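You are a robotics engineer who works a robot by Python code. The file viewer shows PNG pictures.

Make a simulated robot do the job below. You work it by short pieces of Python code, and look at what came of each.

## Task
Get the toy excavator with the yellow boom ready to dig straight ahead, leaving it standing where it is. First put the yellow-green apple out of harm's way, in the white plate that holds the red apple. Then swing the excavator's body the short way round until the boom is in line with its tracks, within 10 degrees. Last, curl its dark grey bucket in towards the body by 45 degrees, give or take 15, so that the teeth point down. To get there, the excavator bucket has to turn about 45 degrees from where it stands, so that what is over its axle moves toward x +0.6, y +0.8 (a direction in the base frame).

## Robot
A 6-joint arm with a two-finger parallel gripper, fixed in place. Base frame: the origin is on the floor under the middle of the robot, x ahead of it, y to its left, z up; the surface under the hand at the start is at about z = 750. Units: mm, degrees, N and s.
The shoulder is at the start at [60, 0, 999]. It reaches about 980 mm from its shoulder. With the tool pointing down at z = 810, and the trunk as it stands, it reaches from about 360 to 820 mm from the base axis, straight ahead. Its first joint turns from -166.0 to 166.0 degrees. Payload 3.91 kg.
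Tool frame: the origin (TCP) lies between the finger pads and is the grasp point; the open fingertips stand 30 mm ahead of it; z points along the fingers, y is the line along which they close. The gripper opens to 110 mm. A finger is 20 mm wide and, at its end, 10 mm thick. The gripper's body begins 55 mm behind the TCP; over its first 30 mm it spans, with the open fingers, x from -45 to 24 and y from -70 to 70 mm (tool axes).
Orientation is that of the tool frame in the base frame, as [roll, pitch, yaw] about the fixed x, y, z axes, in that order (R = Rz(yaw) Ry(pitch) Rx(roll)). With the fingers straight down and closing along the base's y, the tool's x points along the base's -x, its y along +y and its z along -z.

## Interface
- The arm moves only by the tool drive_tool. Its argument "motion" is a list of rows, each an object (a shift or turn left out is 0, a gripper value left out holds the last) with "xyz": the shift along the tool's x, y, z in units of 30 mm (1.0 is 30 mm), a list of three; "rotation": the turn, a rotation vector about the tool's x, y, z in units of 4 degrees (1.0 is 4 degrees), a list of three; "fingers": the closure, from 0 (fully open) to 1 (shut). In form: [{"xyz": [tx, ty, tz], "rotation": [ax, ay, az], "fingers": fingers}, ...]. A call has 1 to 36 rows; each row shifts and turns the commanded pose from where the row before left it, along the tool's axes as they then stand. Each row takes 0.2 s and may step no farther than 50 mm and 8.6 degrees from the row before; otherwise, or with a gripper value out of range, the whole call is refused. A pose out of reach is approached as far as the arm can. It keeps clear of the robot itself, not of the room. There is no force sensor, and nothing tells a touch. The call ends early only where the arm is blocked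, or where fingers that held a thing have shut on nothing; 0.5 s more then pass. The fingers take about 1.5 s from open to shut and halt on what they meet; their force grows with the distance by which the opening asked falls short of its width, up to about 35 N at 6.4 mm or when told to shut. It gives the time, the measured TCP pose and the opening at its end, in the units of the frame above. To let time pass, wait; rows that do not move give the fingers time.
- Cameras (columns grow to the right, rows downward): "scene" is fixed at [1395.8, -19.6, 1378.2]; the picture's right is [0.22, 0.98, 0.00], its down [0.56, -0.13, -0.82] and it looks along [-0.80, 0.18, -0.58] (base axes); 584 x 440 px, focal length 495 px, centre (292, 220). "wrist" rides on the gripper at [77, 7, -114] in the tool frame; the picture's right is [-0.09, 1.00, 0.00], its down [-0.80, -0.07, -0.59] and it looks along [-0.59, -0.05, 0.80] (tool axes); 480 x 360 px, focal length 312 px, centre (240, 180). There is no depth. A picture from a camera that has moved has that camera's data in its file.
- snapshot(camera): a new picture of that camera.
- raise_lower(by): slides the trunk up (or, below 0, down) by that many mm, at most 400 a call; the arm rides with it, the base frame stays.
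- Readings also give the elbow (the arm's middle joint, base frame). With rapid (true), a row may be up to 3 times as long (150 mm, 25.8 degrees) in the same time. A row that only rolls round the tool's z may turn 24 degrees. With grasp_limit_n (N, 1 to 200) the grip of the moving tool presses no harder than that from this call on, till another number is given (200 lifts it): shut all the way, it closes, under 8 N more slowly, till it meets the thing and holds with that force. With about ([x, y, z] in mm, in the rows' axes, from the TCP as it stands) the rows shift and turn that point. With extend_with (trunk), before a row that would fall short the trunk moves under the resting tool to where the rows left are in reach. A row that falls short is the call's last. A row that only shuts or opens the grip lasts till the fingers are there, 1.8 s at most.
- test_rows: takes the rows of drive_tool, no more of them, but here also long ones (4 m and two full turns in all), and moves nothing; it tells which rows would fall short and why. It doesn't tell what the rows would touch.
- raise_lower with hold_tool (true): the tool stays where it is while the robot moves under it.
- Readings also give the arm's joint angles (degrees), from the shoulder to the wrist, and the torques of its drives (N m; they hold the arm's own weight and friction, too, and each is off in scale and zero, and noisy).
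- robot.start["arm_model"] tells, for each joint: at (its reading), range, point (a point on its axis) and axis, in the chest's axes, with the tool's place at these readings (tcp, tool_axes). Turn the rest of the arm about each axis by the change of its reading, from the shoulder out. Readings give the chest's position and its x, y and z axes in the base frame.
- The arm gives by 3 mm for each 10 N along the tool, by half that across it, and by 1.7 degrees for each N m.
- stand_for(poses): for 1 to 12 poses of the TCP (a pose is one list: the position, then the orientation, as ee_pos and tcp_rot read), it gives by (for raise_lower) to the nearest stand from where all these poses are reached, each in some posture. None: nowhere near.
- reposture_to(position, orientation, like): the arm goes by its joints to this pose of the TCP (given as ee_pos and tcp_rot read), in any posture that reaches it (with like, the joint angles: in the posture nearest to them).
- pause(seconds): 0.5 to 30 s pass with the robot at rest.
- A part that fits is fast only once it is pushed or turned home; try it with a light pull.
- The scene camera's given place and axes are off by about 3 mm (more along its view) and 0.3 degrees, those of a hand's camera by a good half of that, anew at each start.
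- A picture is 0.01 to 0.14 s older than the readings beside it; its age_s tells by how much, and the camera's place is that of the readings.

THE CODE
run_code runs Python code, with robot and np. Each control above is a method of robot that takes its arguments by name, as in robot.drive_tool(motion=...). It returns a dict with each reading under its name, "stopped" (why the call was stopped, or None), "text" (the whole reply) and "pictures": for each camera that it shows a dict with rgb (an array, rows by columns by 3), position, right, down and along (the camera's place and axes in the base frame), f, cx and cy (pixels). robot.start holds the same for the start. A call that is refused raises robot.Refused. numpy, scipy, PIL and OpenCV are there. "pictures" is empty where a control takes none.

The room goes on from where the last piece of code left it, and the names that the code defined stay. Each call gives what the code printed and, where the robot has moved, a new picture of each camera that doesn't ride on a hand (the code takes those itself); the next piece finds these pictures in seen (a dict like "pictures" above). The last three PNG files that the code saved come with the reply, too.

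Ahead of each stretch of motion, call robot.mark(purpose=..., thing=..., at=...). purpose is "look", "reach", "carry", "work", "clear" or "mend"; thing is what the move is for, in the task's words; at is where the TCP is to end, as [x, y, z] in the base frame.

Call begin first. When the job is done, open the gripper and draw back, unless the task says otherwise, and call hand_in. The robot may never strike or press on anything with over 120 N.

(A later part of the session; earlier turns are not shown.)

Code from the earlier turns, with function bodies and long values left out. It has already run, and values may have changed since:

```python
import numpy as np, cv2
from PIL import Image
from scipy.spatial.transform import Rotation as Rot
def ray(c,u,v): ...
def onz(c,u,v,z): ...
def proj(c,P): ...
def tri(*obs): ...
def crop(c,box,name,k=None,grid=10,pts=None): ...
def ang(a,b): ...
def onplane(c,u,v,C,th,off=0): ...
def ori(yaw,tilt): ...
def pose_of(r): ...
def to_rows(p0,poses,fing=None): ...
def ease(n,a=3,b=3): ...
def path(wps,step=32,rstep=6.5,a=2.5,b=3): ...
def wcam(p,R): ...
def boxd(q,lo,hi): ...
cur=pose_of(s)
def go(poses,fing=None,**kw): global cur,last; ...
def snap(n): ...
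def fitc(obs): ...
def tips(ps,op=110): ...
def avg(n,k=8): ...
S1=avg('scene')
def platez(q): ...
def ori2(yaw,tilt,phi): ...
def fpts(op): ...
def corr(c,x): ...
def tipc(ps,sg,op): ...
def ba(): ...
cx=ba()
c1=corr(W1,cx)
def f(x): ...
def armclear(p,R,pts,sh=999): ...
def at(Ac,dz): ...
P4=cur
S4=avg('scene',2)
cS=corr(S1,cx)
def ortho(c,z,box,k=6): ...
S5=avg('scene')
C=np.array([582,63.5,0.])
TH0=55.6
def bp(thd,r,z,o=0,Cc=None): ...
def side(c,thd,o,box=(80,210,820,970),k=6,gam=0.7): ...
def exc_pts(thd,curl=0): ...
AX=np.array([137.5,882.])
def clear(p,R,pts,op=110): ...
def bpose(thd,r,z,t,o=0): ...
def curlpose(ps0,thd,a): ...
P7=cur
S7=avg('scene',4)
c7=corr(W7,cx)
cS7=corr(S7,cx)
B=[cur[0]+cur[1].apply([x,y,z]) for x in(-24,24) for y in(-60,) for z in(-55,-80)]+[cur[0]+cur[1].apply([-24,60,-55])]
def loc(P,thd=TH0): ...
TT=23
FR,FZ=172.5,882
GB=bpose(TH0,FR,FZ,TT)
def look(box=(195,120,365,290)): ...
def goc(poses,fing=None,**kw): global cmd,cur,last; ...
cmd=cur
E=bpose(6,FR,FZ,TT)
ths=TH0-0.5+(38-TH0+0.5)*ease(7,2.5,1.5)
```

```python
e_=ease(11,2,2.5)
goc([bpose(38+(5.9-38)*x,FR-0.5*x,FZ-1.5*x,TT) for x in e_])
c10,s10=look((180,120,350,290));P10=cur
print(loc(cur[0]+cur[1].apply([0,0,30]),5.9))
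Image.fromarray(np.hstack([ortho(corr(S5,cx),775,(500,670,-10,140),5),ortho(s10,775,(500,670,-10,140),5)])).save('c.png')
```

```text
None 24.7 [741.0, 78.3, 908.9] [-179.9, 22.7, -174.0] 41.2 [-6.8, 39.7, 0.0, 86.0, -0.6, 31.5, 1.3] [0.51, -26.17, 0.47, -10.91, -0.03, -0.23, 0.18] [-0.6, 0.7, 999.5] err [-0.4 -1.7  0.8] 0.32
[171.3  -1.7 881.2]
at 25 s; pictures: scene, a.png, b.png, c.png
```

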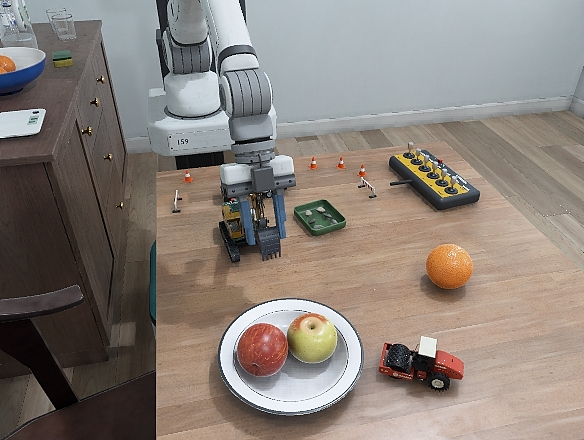

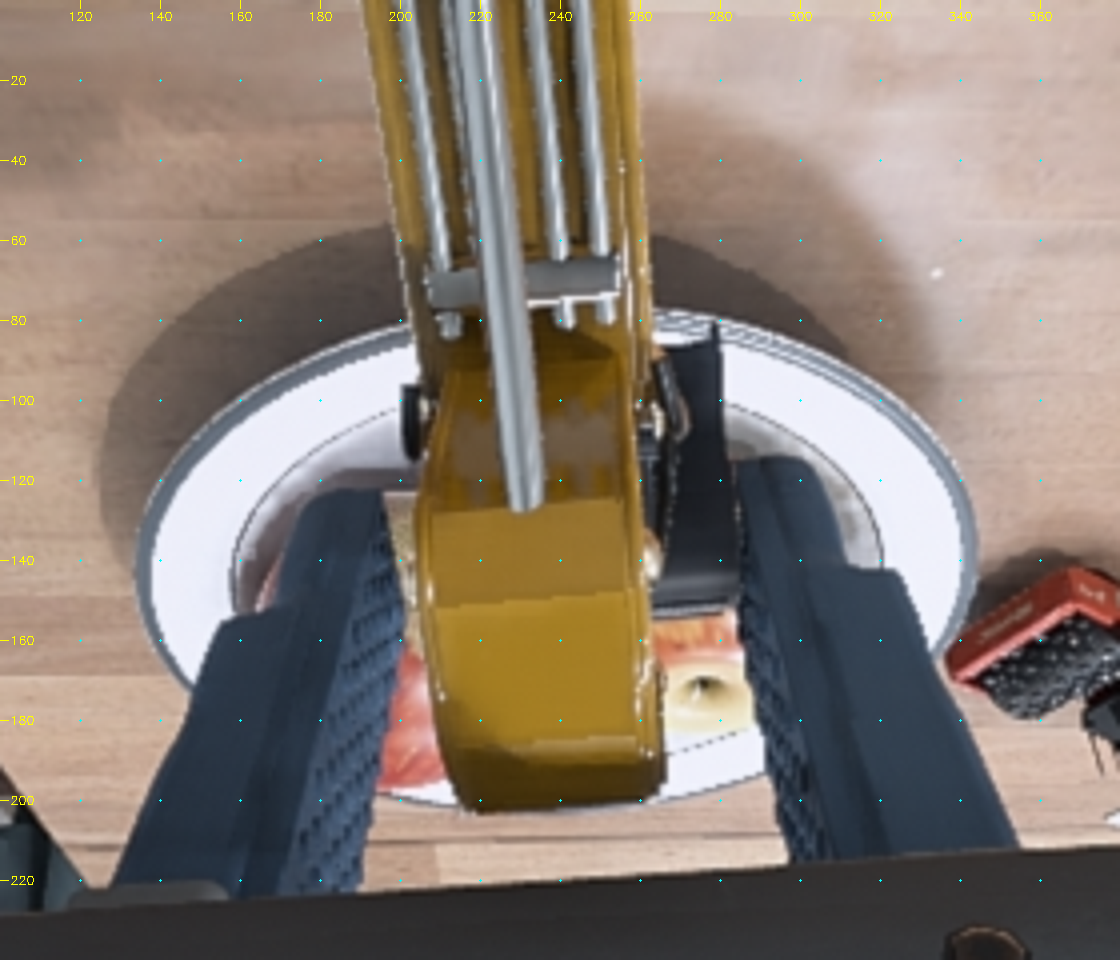

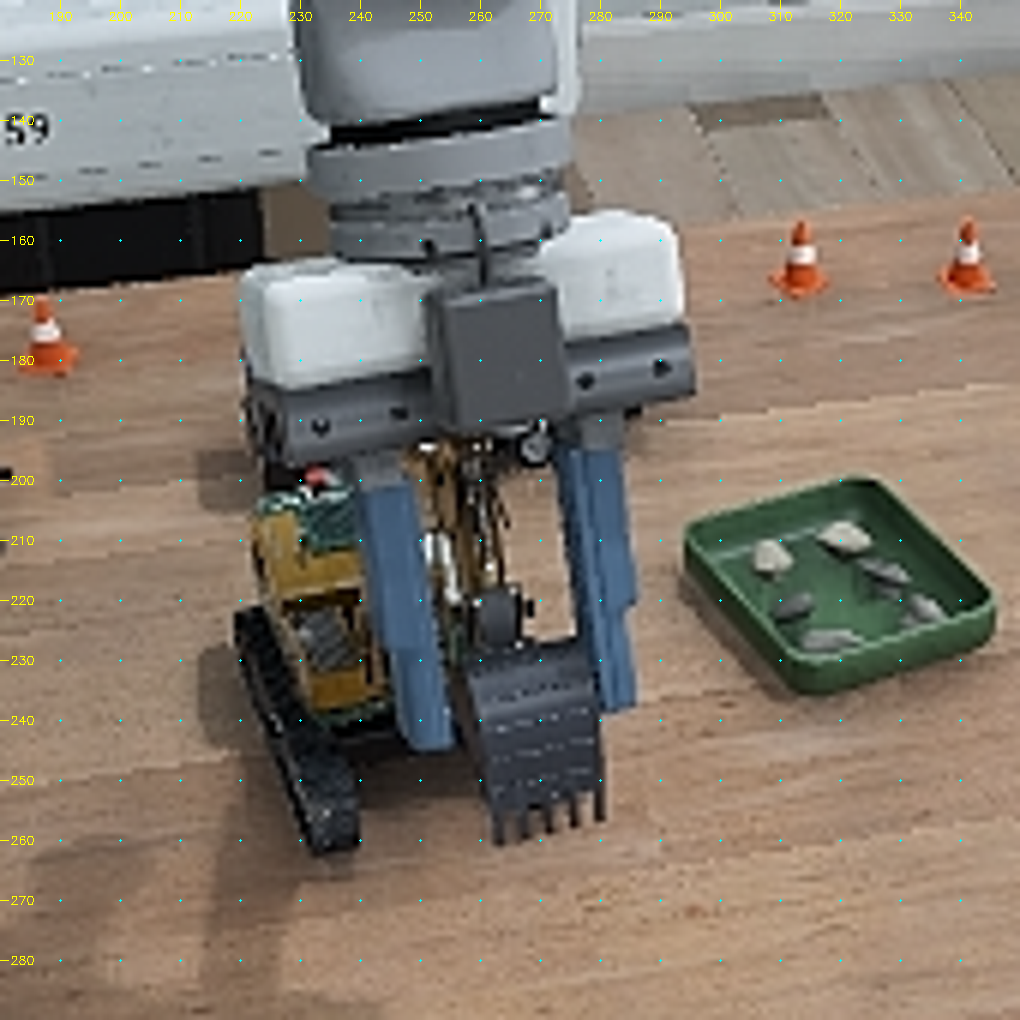

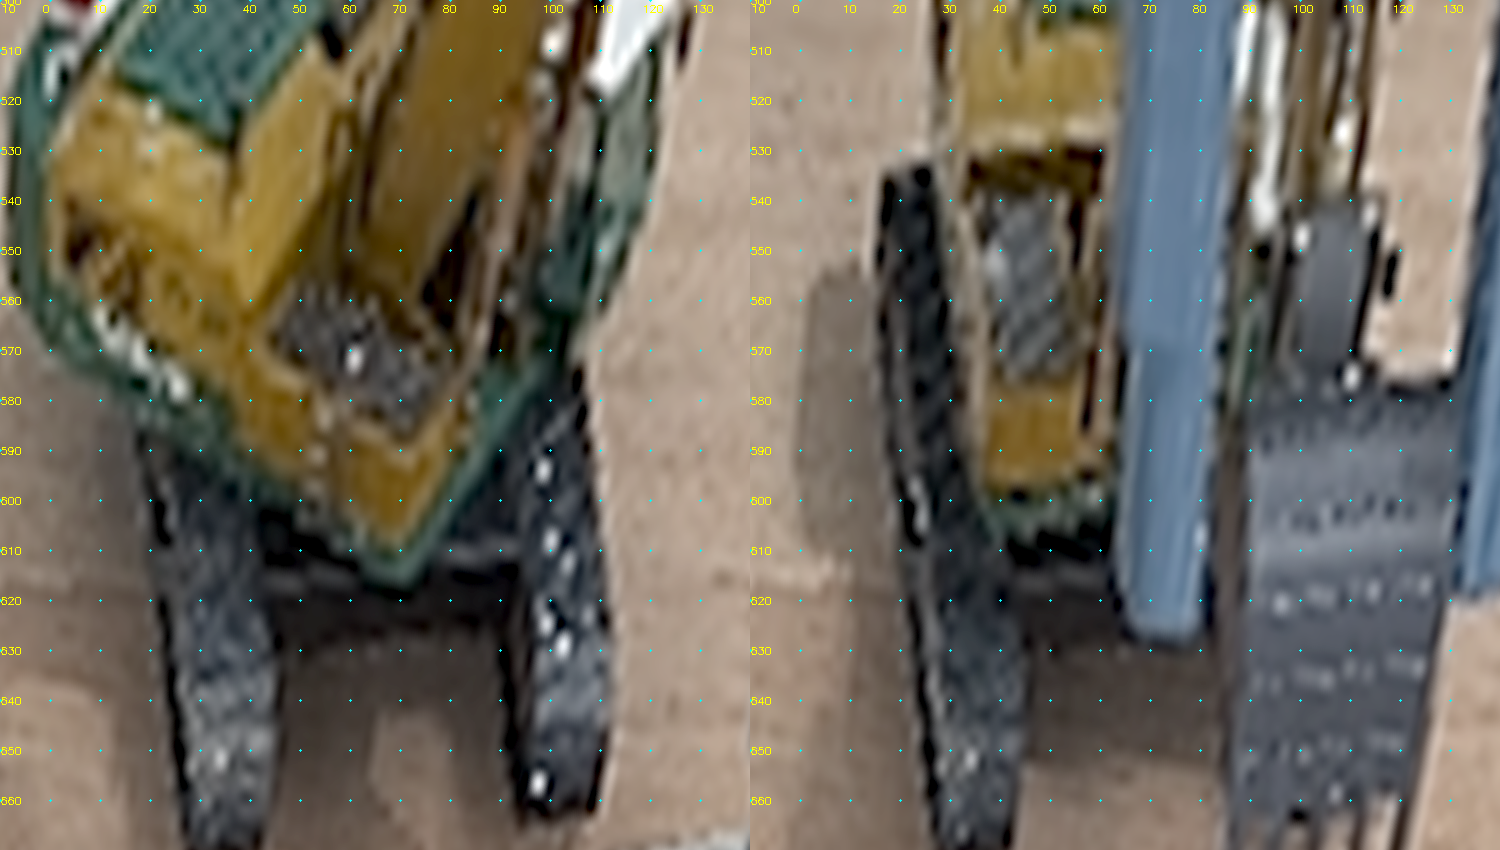

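```python
E=cmd
robot.mark(purpose='work',thing='excavator bucket',at=curlpose(E,5.9,44)[0].round().tolist())
print([loc(onz(s10,u,v,852.6),5.9) for u,v in[(263,260.5),(271.5,258.7),(280,256.8)]])
goc([E],fing=1.0,grasp_limit_n=8)
W=avg('wrist',3);W['pose']=cur;c11=corr(W,cx);s11=corr(avg('scene',4),cx);P11=cur
goc([curlpose(E,5.9,18*x) for x in ease(6,2,1.5)])
c12,s12=look((180,120,350,290));P12=cur
crop(c11,(100,0,380,240),'c.png',k=4,grid=20)
```

```text
[array([188.4, -11.3, 852.6]), array([188.4,   3.4, 852.6]), array([188.2,  18.2, 852.6])]
None 25.8 [740.6, 78.4, 908.9] [-179.9, 22.6, -174.1] 33.0 [-6.8, 39.7, 0.0, 86.1, -0.6, 31.6, 1.3] [0.43, -26.01, 0.45, -11.07, 0.04, -0.19, 0.08] [-0.6, 0.6, 999.5] err [-0.8 -1.6  0.8] 0.41
None 27.4 [749.3, 80.0, 899.0] [180.0, 4.8, -174.0] 33.0 [-6.7, 49.1, 0.0, 66.8, -0.1, 59.3, 0.8] [1.23, -30.58, 0.33, -11.67, -0.03, 0.08, 0.07] [-0.5, 0.7, 999.5] err [ 1.  -0.7 -0.8] 0.22
at 27 s; pictures: scene, a.png, b.png, c.png
```

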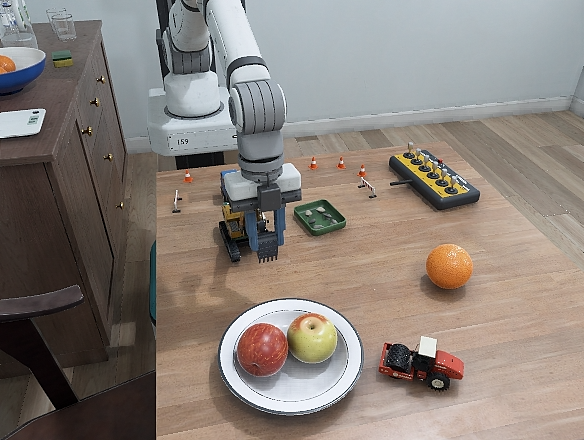

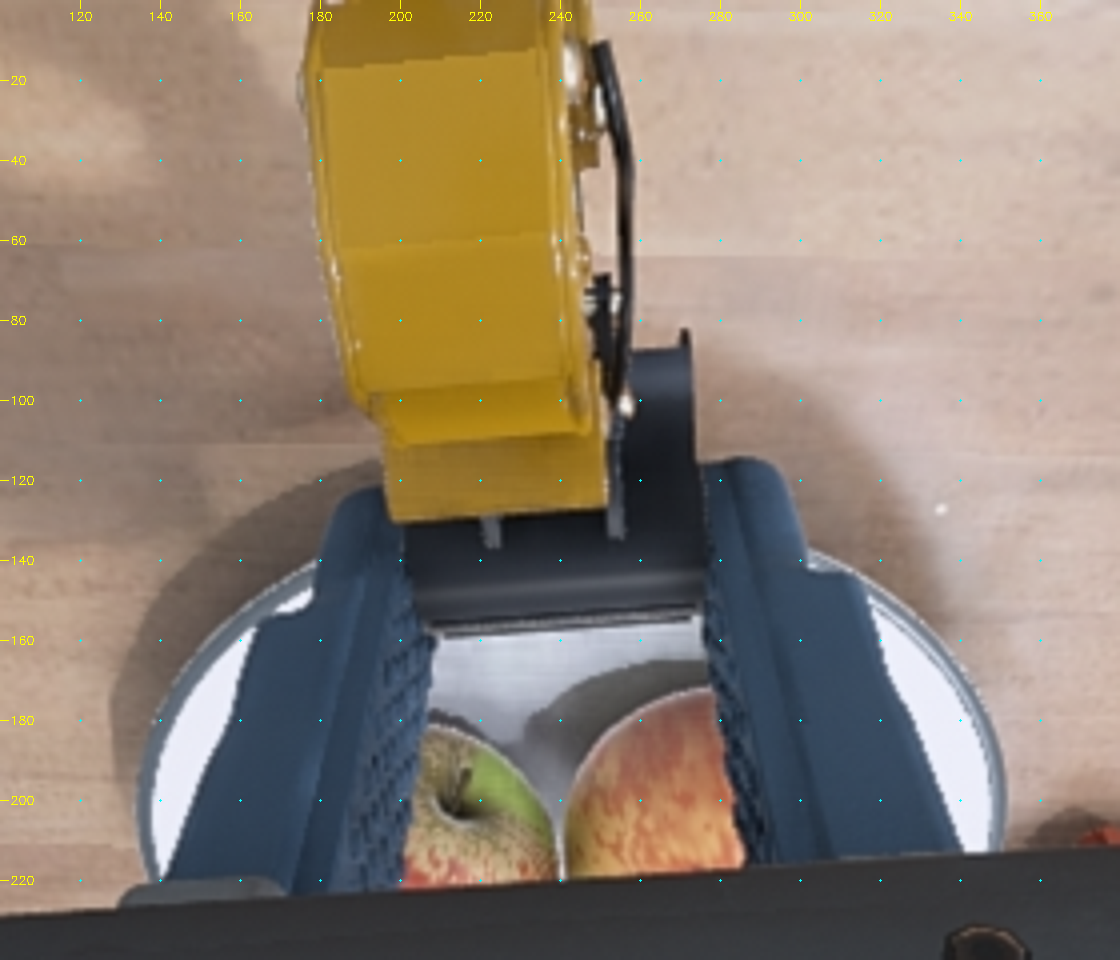

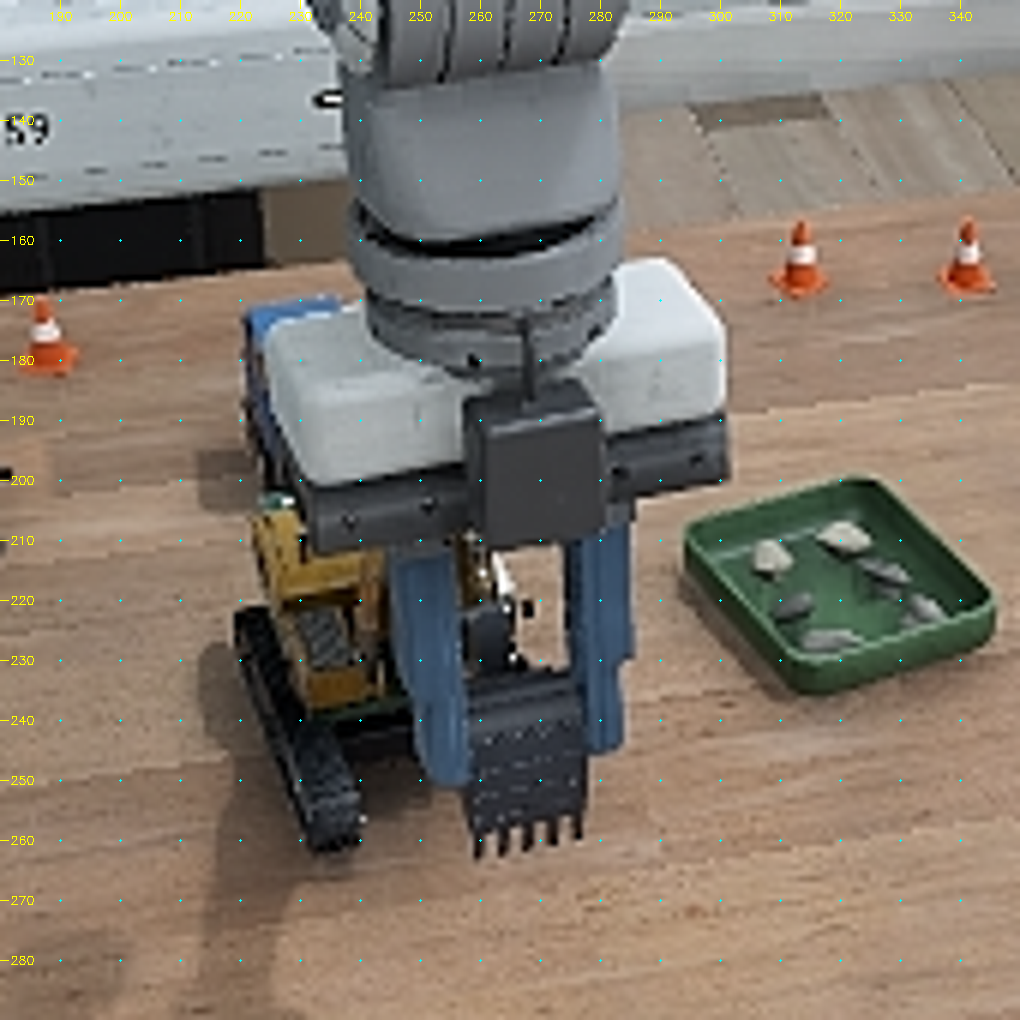

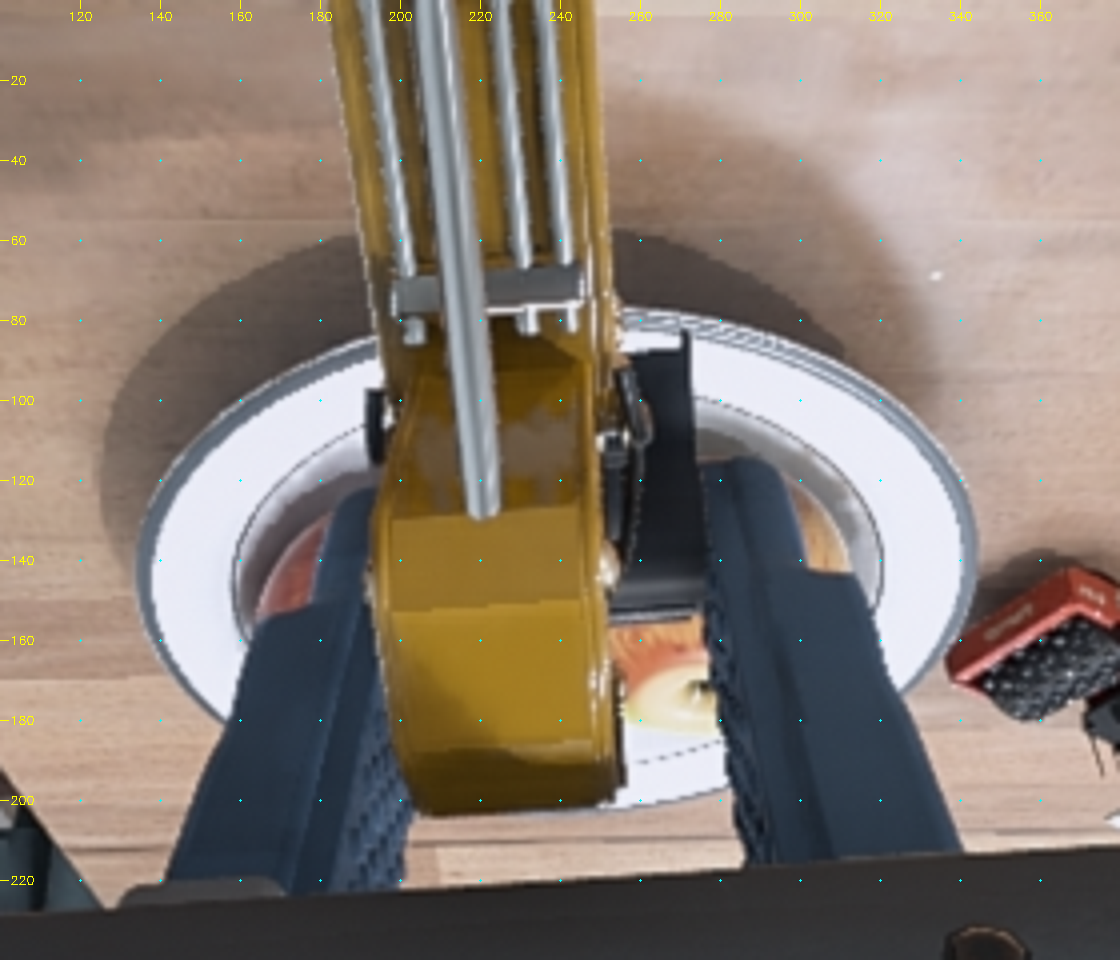

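```python
print(loc(onz(c12,197.5,130.5,943),5.9),loc(onz(c12,252,125.5,943),5.9),' before',loc(onz(c7,205.5,52,943)),loc(onz(c7,246,47.5,943)))
for a,b,z in [((221,128),(208,14),949),((222,151),(212,60),951),((226,188),(218,96.5),945)]:
    print(loc(onz(c11,*a,z),5.9),loc(onz(c12,*b,z),5.9),loc(tri((c11,*a),(c12,*b))[0],5.9))
print(loc(tri((c11,222,151),(c12,208,14))[0],5.9),loc(tri((c11,226,188),(c12,212,60))[0],5.9))
for aE in (41,42,43,44,45,46):
    ps=[curlpose(E,5.9,18+(aE-18)*x) for x in ease(10,1.5,4)]
    print(aE,armclear(*ps[-1],exc_pts(6,aE)),armclear(*ps[-1],exc_pts(6,aE),1075),robot.test_rows(motion=to_rows(cmd,ps))['text'][:200])
print(last['elbow'])
```

```text
[119.9  -8.7 943. ] [119.7   3.9 943. ]  before [119.   -7.1 943. ] [118.8   5.7 943. ]
[8.58e+01 9.00e-01 9.49e+02] [ 94.5  -1.9 949. ] [ 96.6  -1.6 939.8]
[8.95e+01 6.00e-01 9.51e+02] [101.2  -2.1 951. ] [105.5  -2.5 939.2]
[113.1  -1.4 945. ] [110.9  -2.7 945. ] [110.1  -1.8 946.7]
[ 95.   -1.1 947. ] [100.9  -1.1 952. ]
41 [56, 765] [56, 761] every row is in reach
42 [57, 769] [57, 764] every row is in reach
43 [58, 772] [58, 768] every row is in reach
44 [59, 775] [59, 771] every row is in reach
45 [58, 778] [60, 775] every row is in reach
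46 [56, 781] [61, 778] every row is in reach
[385.4, 39.4, 1232.8]
at 27 s; pictures: scene
```

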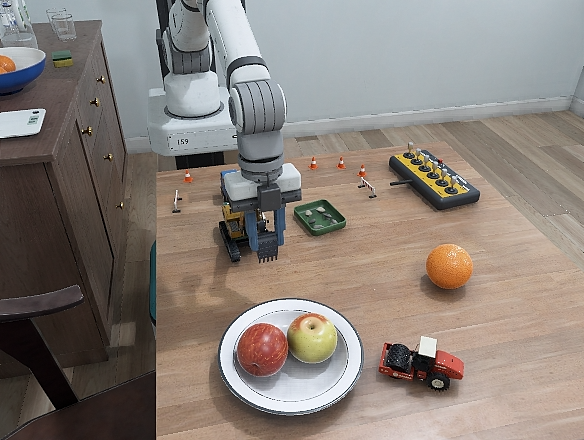

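```python
for u,v,y in [(262,124,-5),(252,116,-5),(260,105,-5),(263,103,19),(271,114,-5),(258,101,7),(265,98,7),(280,97,7)]:
    p,d=ray(cS7,u,v);p=P7[1].inv().apply(p-P7[0]);d=P7[1].inv().apply(d);q=p+d*(y-p[1])/d[1]
    a=np.radians(77.3);print(q.round(),round((q[2]+205)*np.sin(a)-q[0]*np.cos(a)))
crop(S4,(200,30,370,220),'a.png')
w=P4[0]-205*P4[1].apply([0,0,1]);q=w+(np.array([437.2,70.5,1150])-w)*0.33;print(proj(cS,q),(q-cS['position'])@cS['along']/495)
```

```text
[  86.   -5. -108.] 76
[  99.   -5. -126.] 56
[  76.   -5. -141.] 46
[  84.   19. -137.] 48
[  62.   -5. -121.] 68
[  84.    7. -145.] 40
[  69.    7. -147.] 41
[  42.    7. -142.] 52
[276.12775834 113.39180917] 1.5658262024662144
at 27 s; pictures: a.png
```

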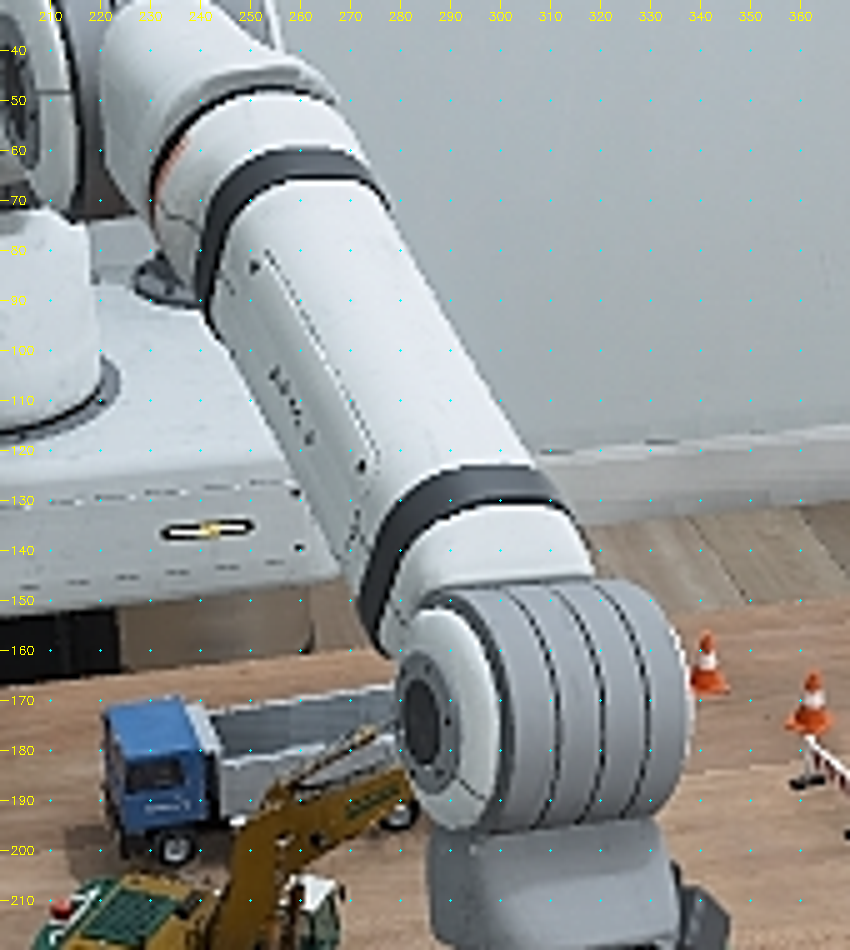

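```python
aE=42
robot.mark(purpose='work',thing='excavator bucket',at=curlpose(E,5.9,aE)[0].round().tolist())
goc([curlpose(E,5.9,18+(aE-18)*x) for x in ease(10,1.5,5)])
c13,s13=look((180,120,350,290));P13=cur
print(np.degrees((P11[1].inv()*cur[1]).magnitude()))
```

```text
None 29.5 [754.6, 80.2, 885.3] [-180.0, -18.9, -174.2] 33.0 [-6.6, 72.1, 0.0, 24.7, 0.2, 102.1, 0.8] [1.11, -35.15, 0.43, -11.42, -0.27, 0.48, 0.13] [0.9, -0.8, 998.7] err [ 1.6 -1.  -0.9] 0.14
41.500222383549136
at 29 s; pictures: scene, a.png, b.png
```

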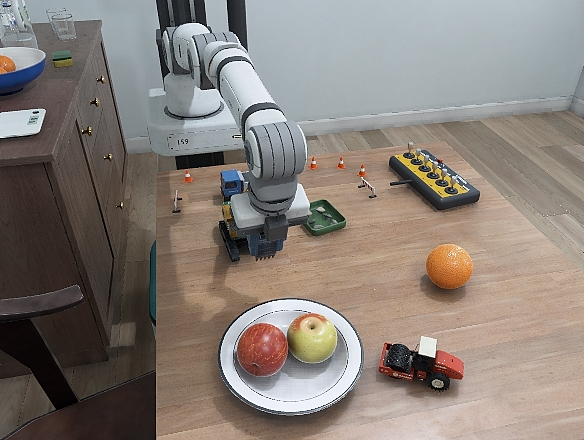

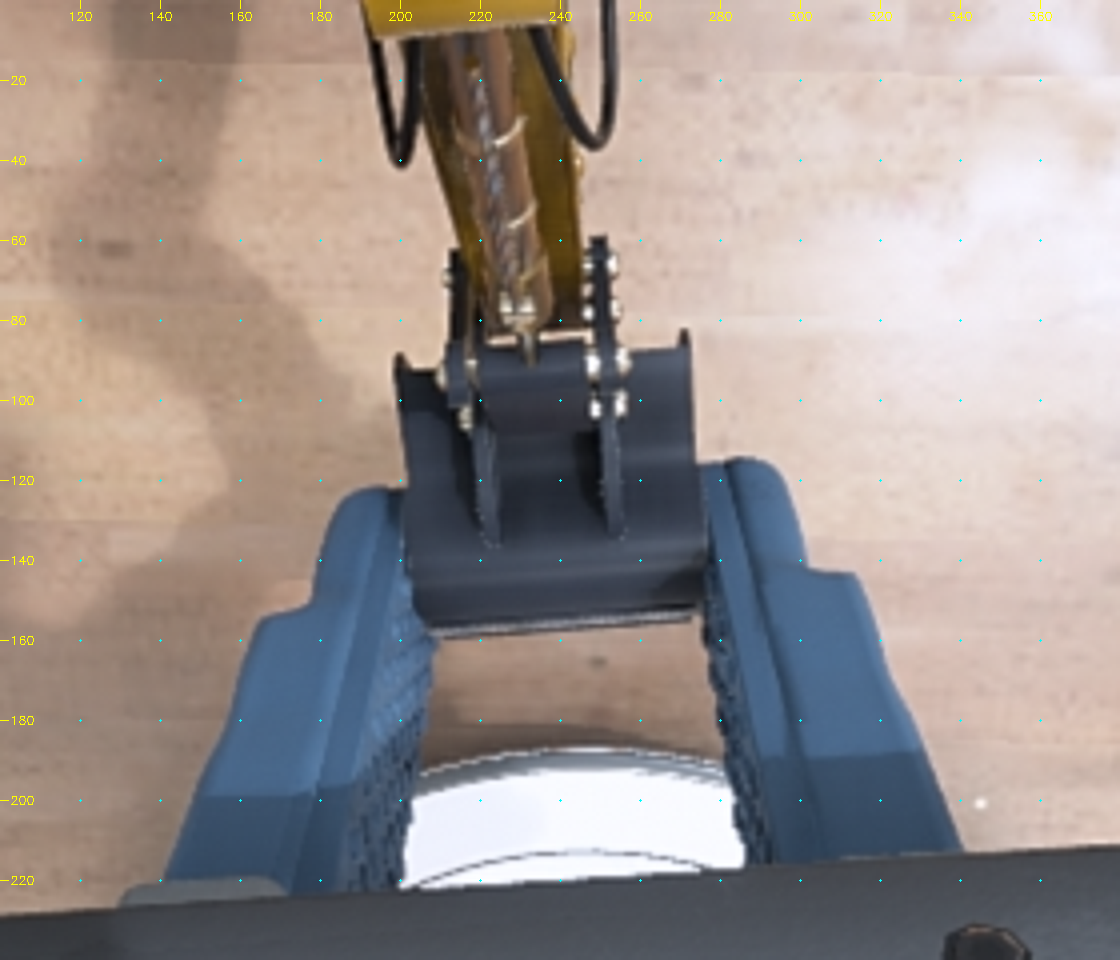

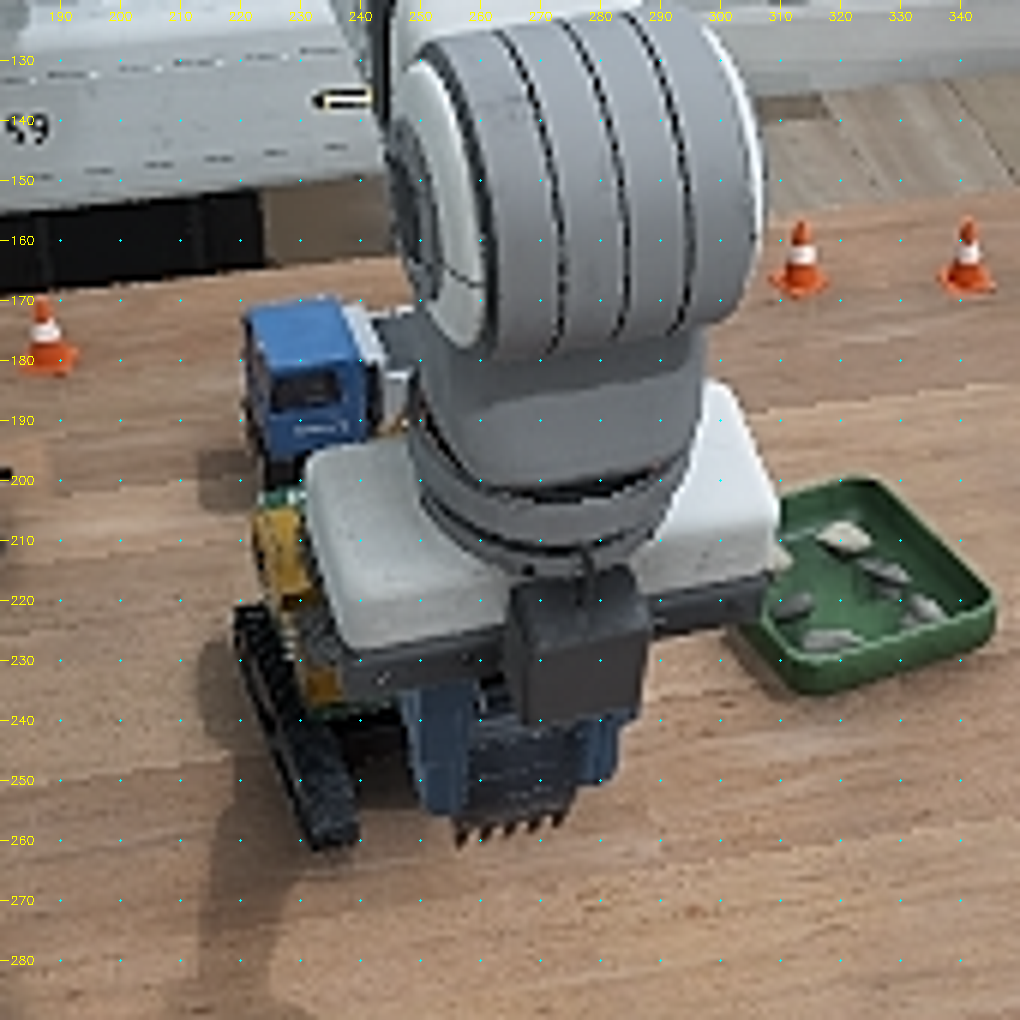

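```python
END=(np.array([700,135,1075.]),ori(5.9,0))
ps=path([cmd,bpose(5.9,176,905,-9),bpose(5.9,168,985,-2,8),END],step=30,rstep=5,a=3,b=3)
cl=np.array([clear(*q,exc_pts(5.5,42),66)+armclear(*q,exc_pts(5.5,42)) for q in ps]);print(cl.min(0),cl.max(0))
t=robot.test_rows(motion=to_rows(cmd,ps))['text'];print(t)
if t.startswith('every') and cl.min()>8:
    robot.mark(purpose='clear',thing='excavator bucket',at=END[0].round().tolist())
    goc([cmd]+ps,fing=[0.45]+[0.0]*len(ps),grasp_limit_n=200)
    c14,s14=look((180,140,350,290));P14=cur
    crop(c14,(60,0,300,140),'a.png',k=5,grid=10)
```

```text
[ 14  45  61  59 712] [ 93 178 223 199 767]
every row is in reach
None 32.8 [700.4, 135.8, 1075.3] [179.9, -0.3, -173.8] 109.7 [-11.9, 39.3, 0.0, 57.1, 0.1, 83.8, 5.6] [1.18, -27.59, 0.34, -11.23, 0.02, 0.18, 0.14] [0.2, -0.6, 998.5] err [0.4 0.8 0.3] 0.44
at 33 s; pictures: scene, b.png, a.png
```

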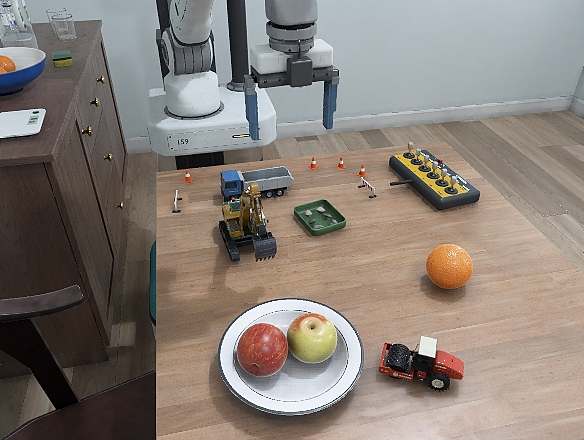

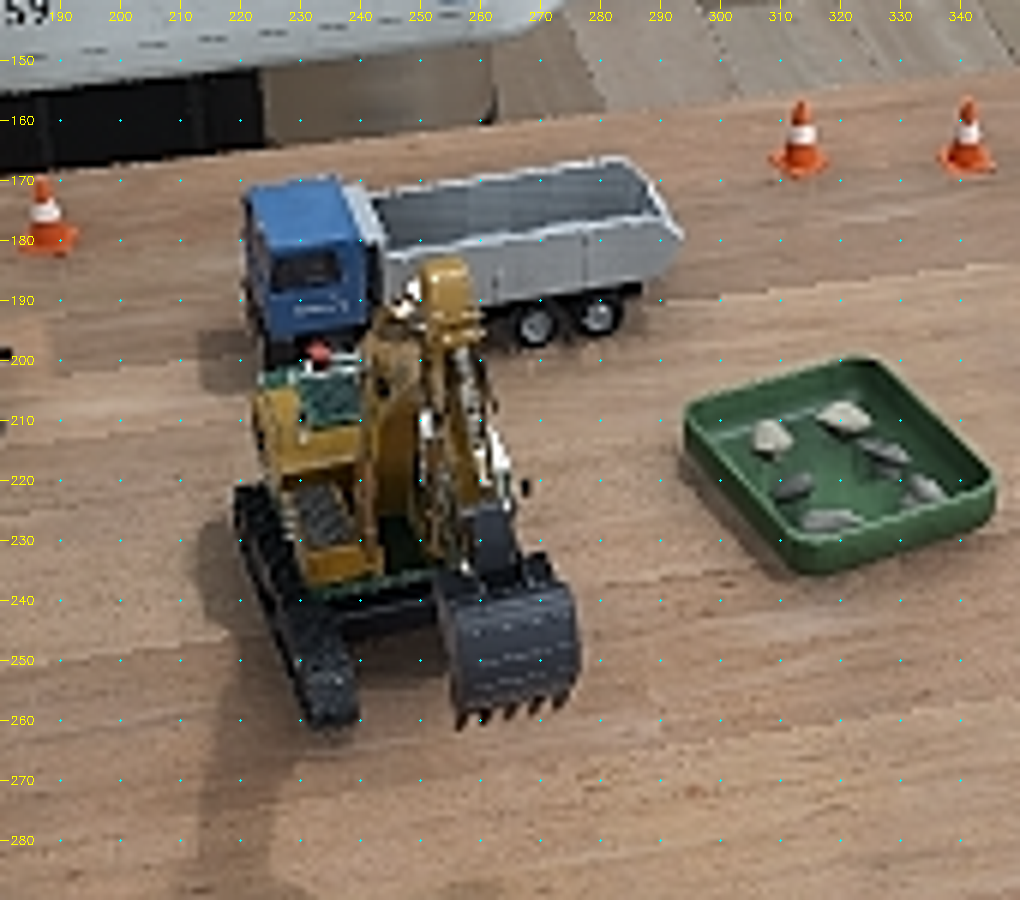

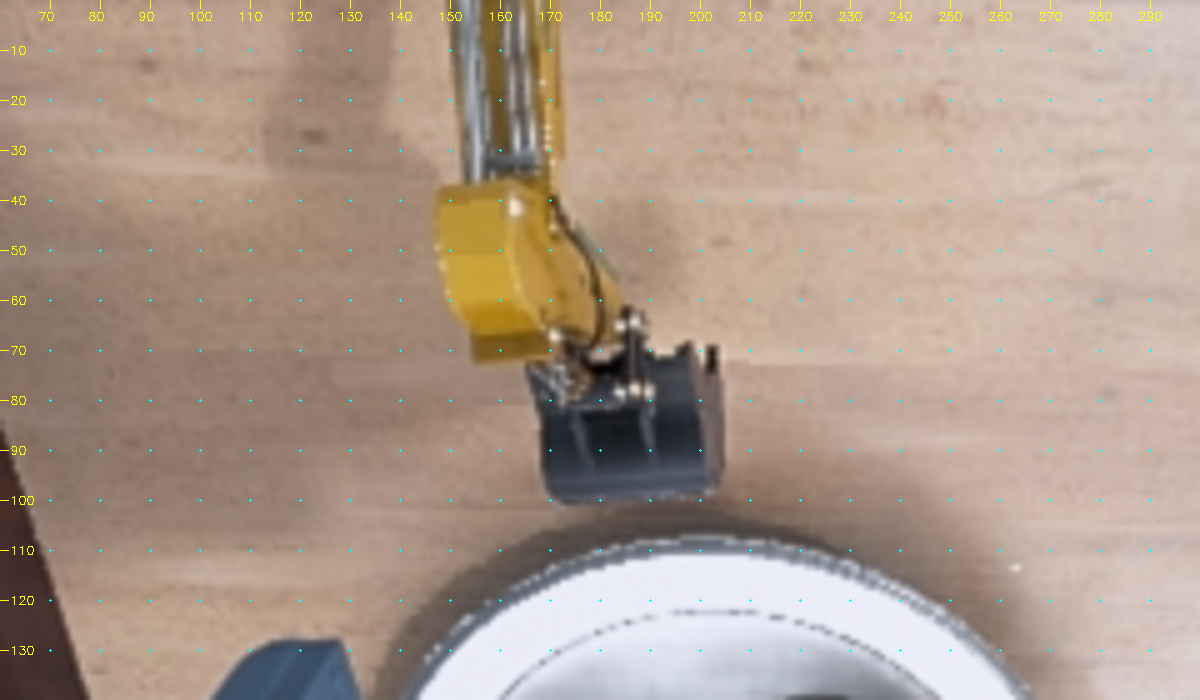

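```python
T_,e=tri((s14,273,258.3),(c14,202.3,69));print('left tooth',loc(T_,5.5),e)
ST,e=tri((s14,254,184),(c14,155,50.5));print('stick top',ST,e,'heading',ang(C,ST))
t=loc(T_,5.5);a1=np.degrees(np.arctan2(t[2]-AX[1],t[0]-AX[0]));a0=np.degrees(np.arctan2(851.5-AX[1],184-AX[0]));print('curl',a0-a1)
def edge(c):
    pts=[]
    for v in range(228,256):
        g=c['f32'][v,212:236].mean(1);u=np.argmin(np.diff(g))+1+212;pts.append(onz(c,u,v+.5,760))
    pts=np.array(pts);return np.degrees(np.arctan(np.polyfit(pts[:,0],pts[:,1],1)[0]))
print('track edge heading',edge(s14))
d=np.abs(s14['f32']-S1['f32']).max(2)
Image.fromarray(np.hstack([s14['rgb'],np.repeat(np.clip(d*3,0,255).astype(np.uint8)[...,None],3,2)])).resize((1752,660)).save('a.png')
```

```text
left tooth [154.3  14.9 824.1] [1.6, 1.6]
stick top [683.9  73.1 948.8] [1.5, 1.5] heading 5.381950913268963
curl 40.55819734973533
track edge heading 4.735995629758089
at 33 s; pictures: a.png
```

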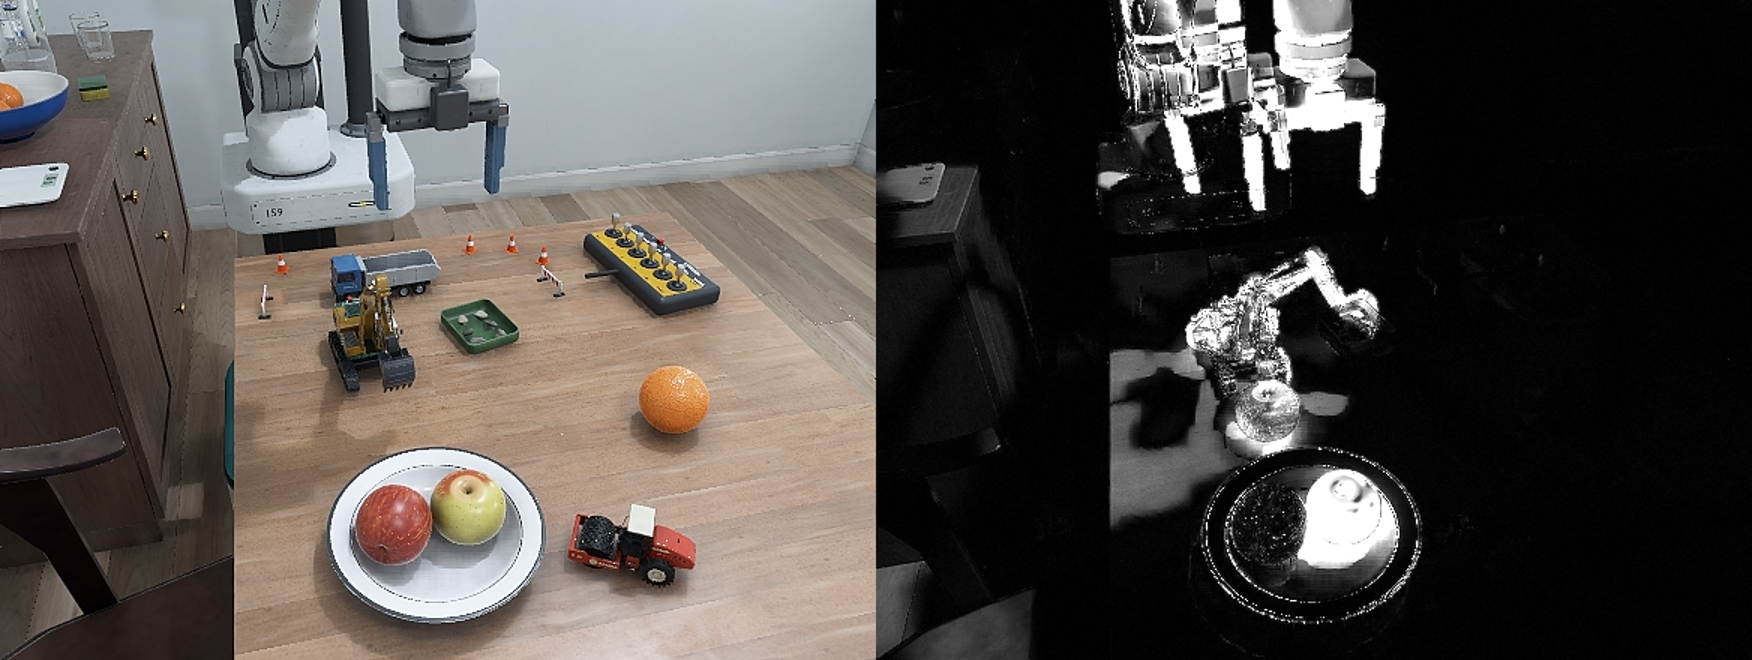

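Request:
hand_in()

```text
Handed in.
```

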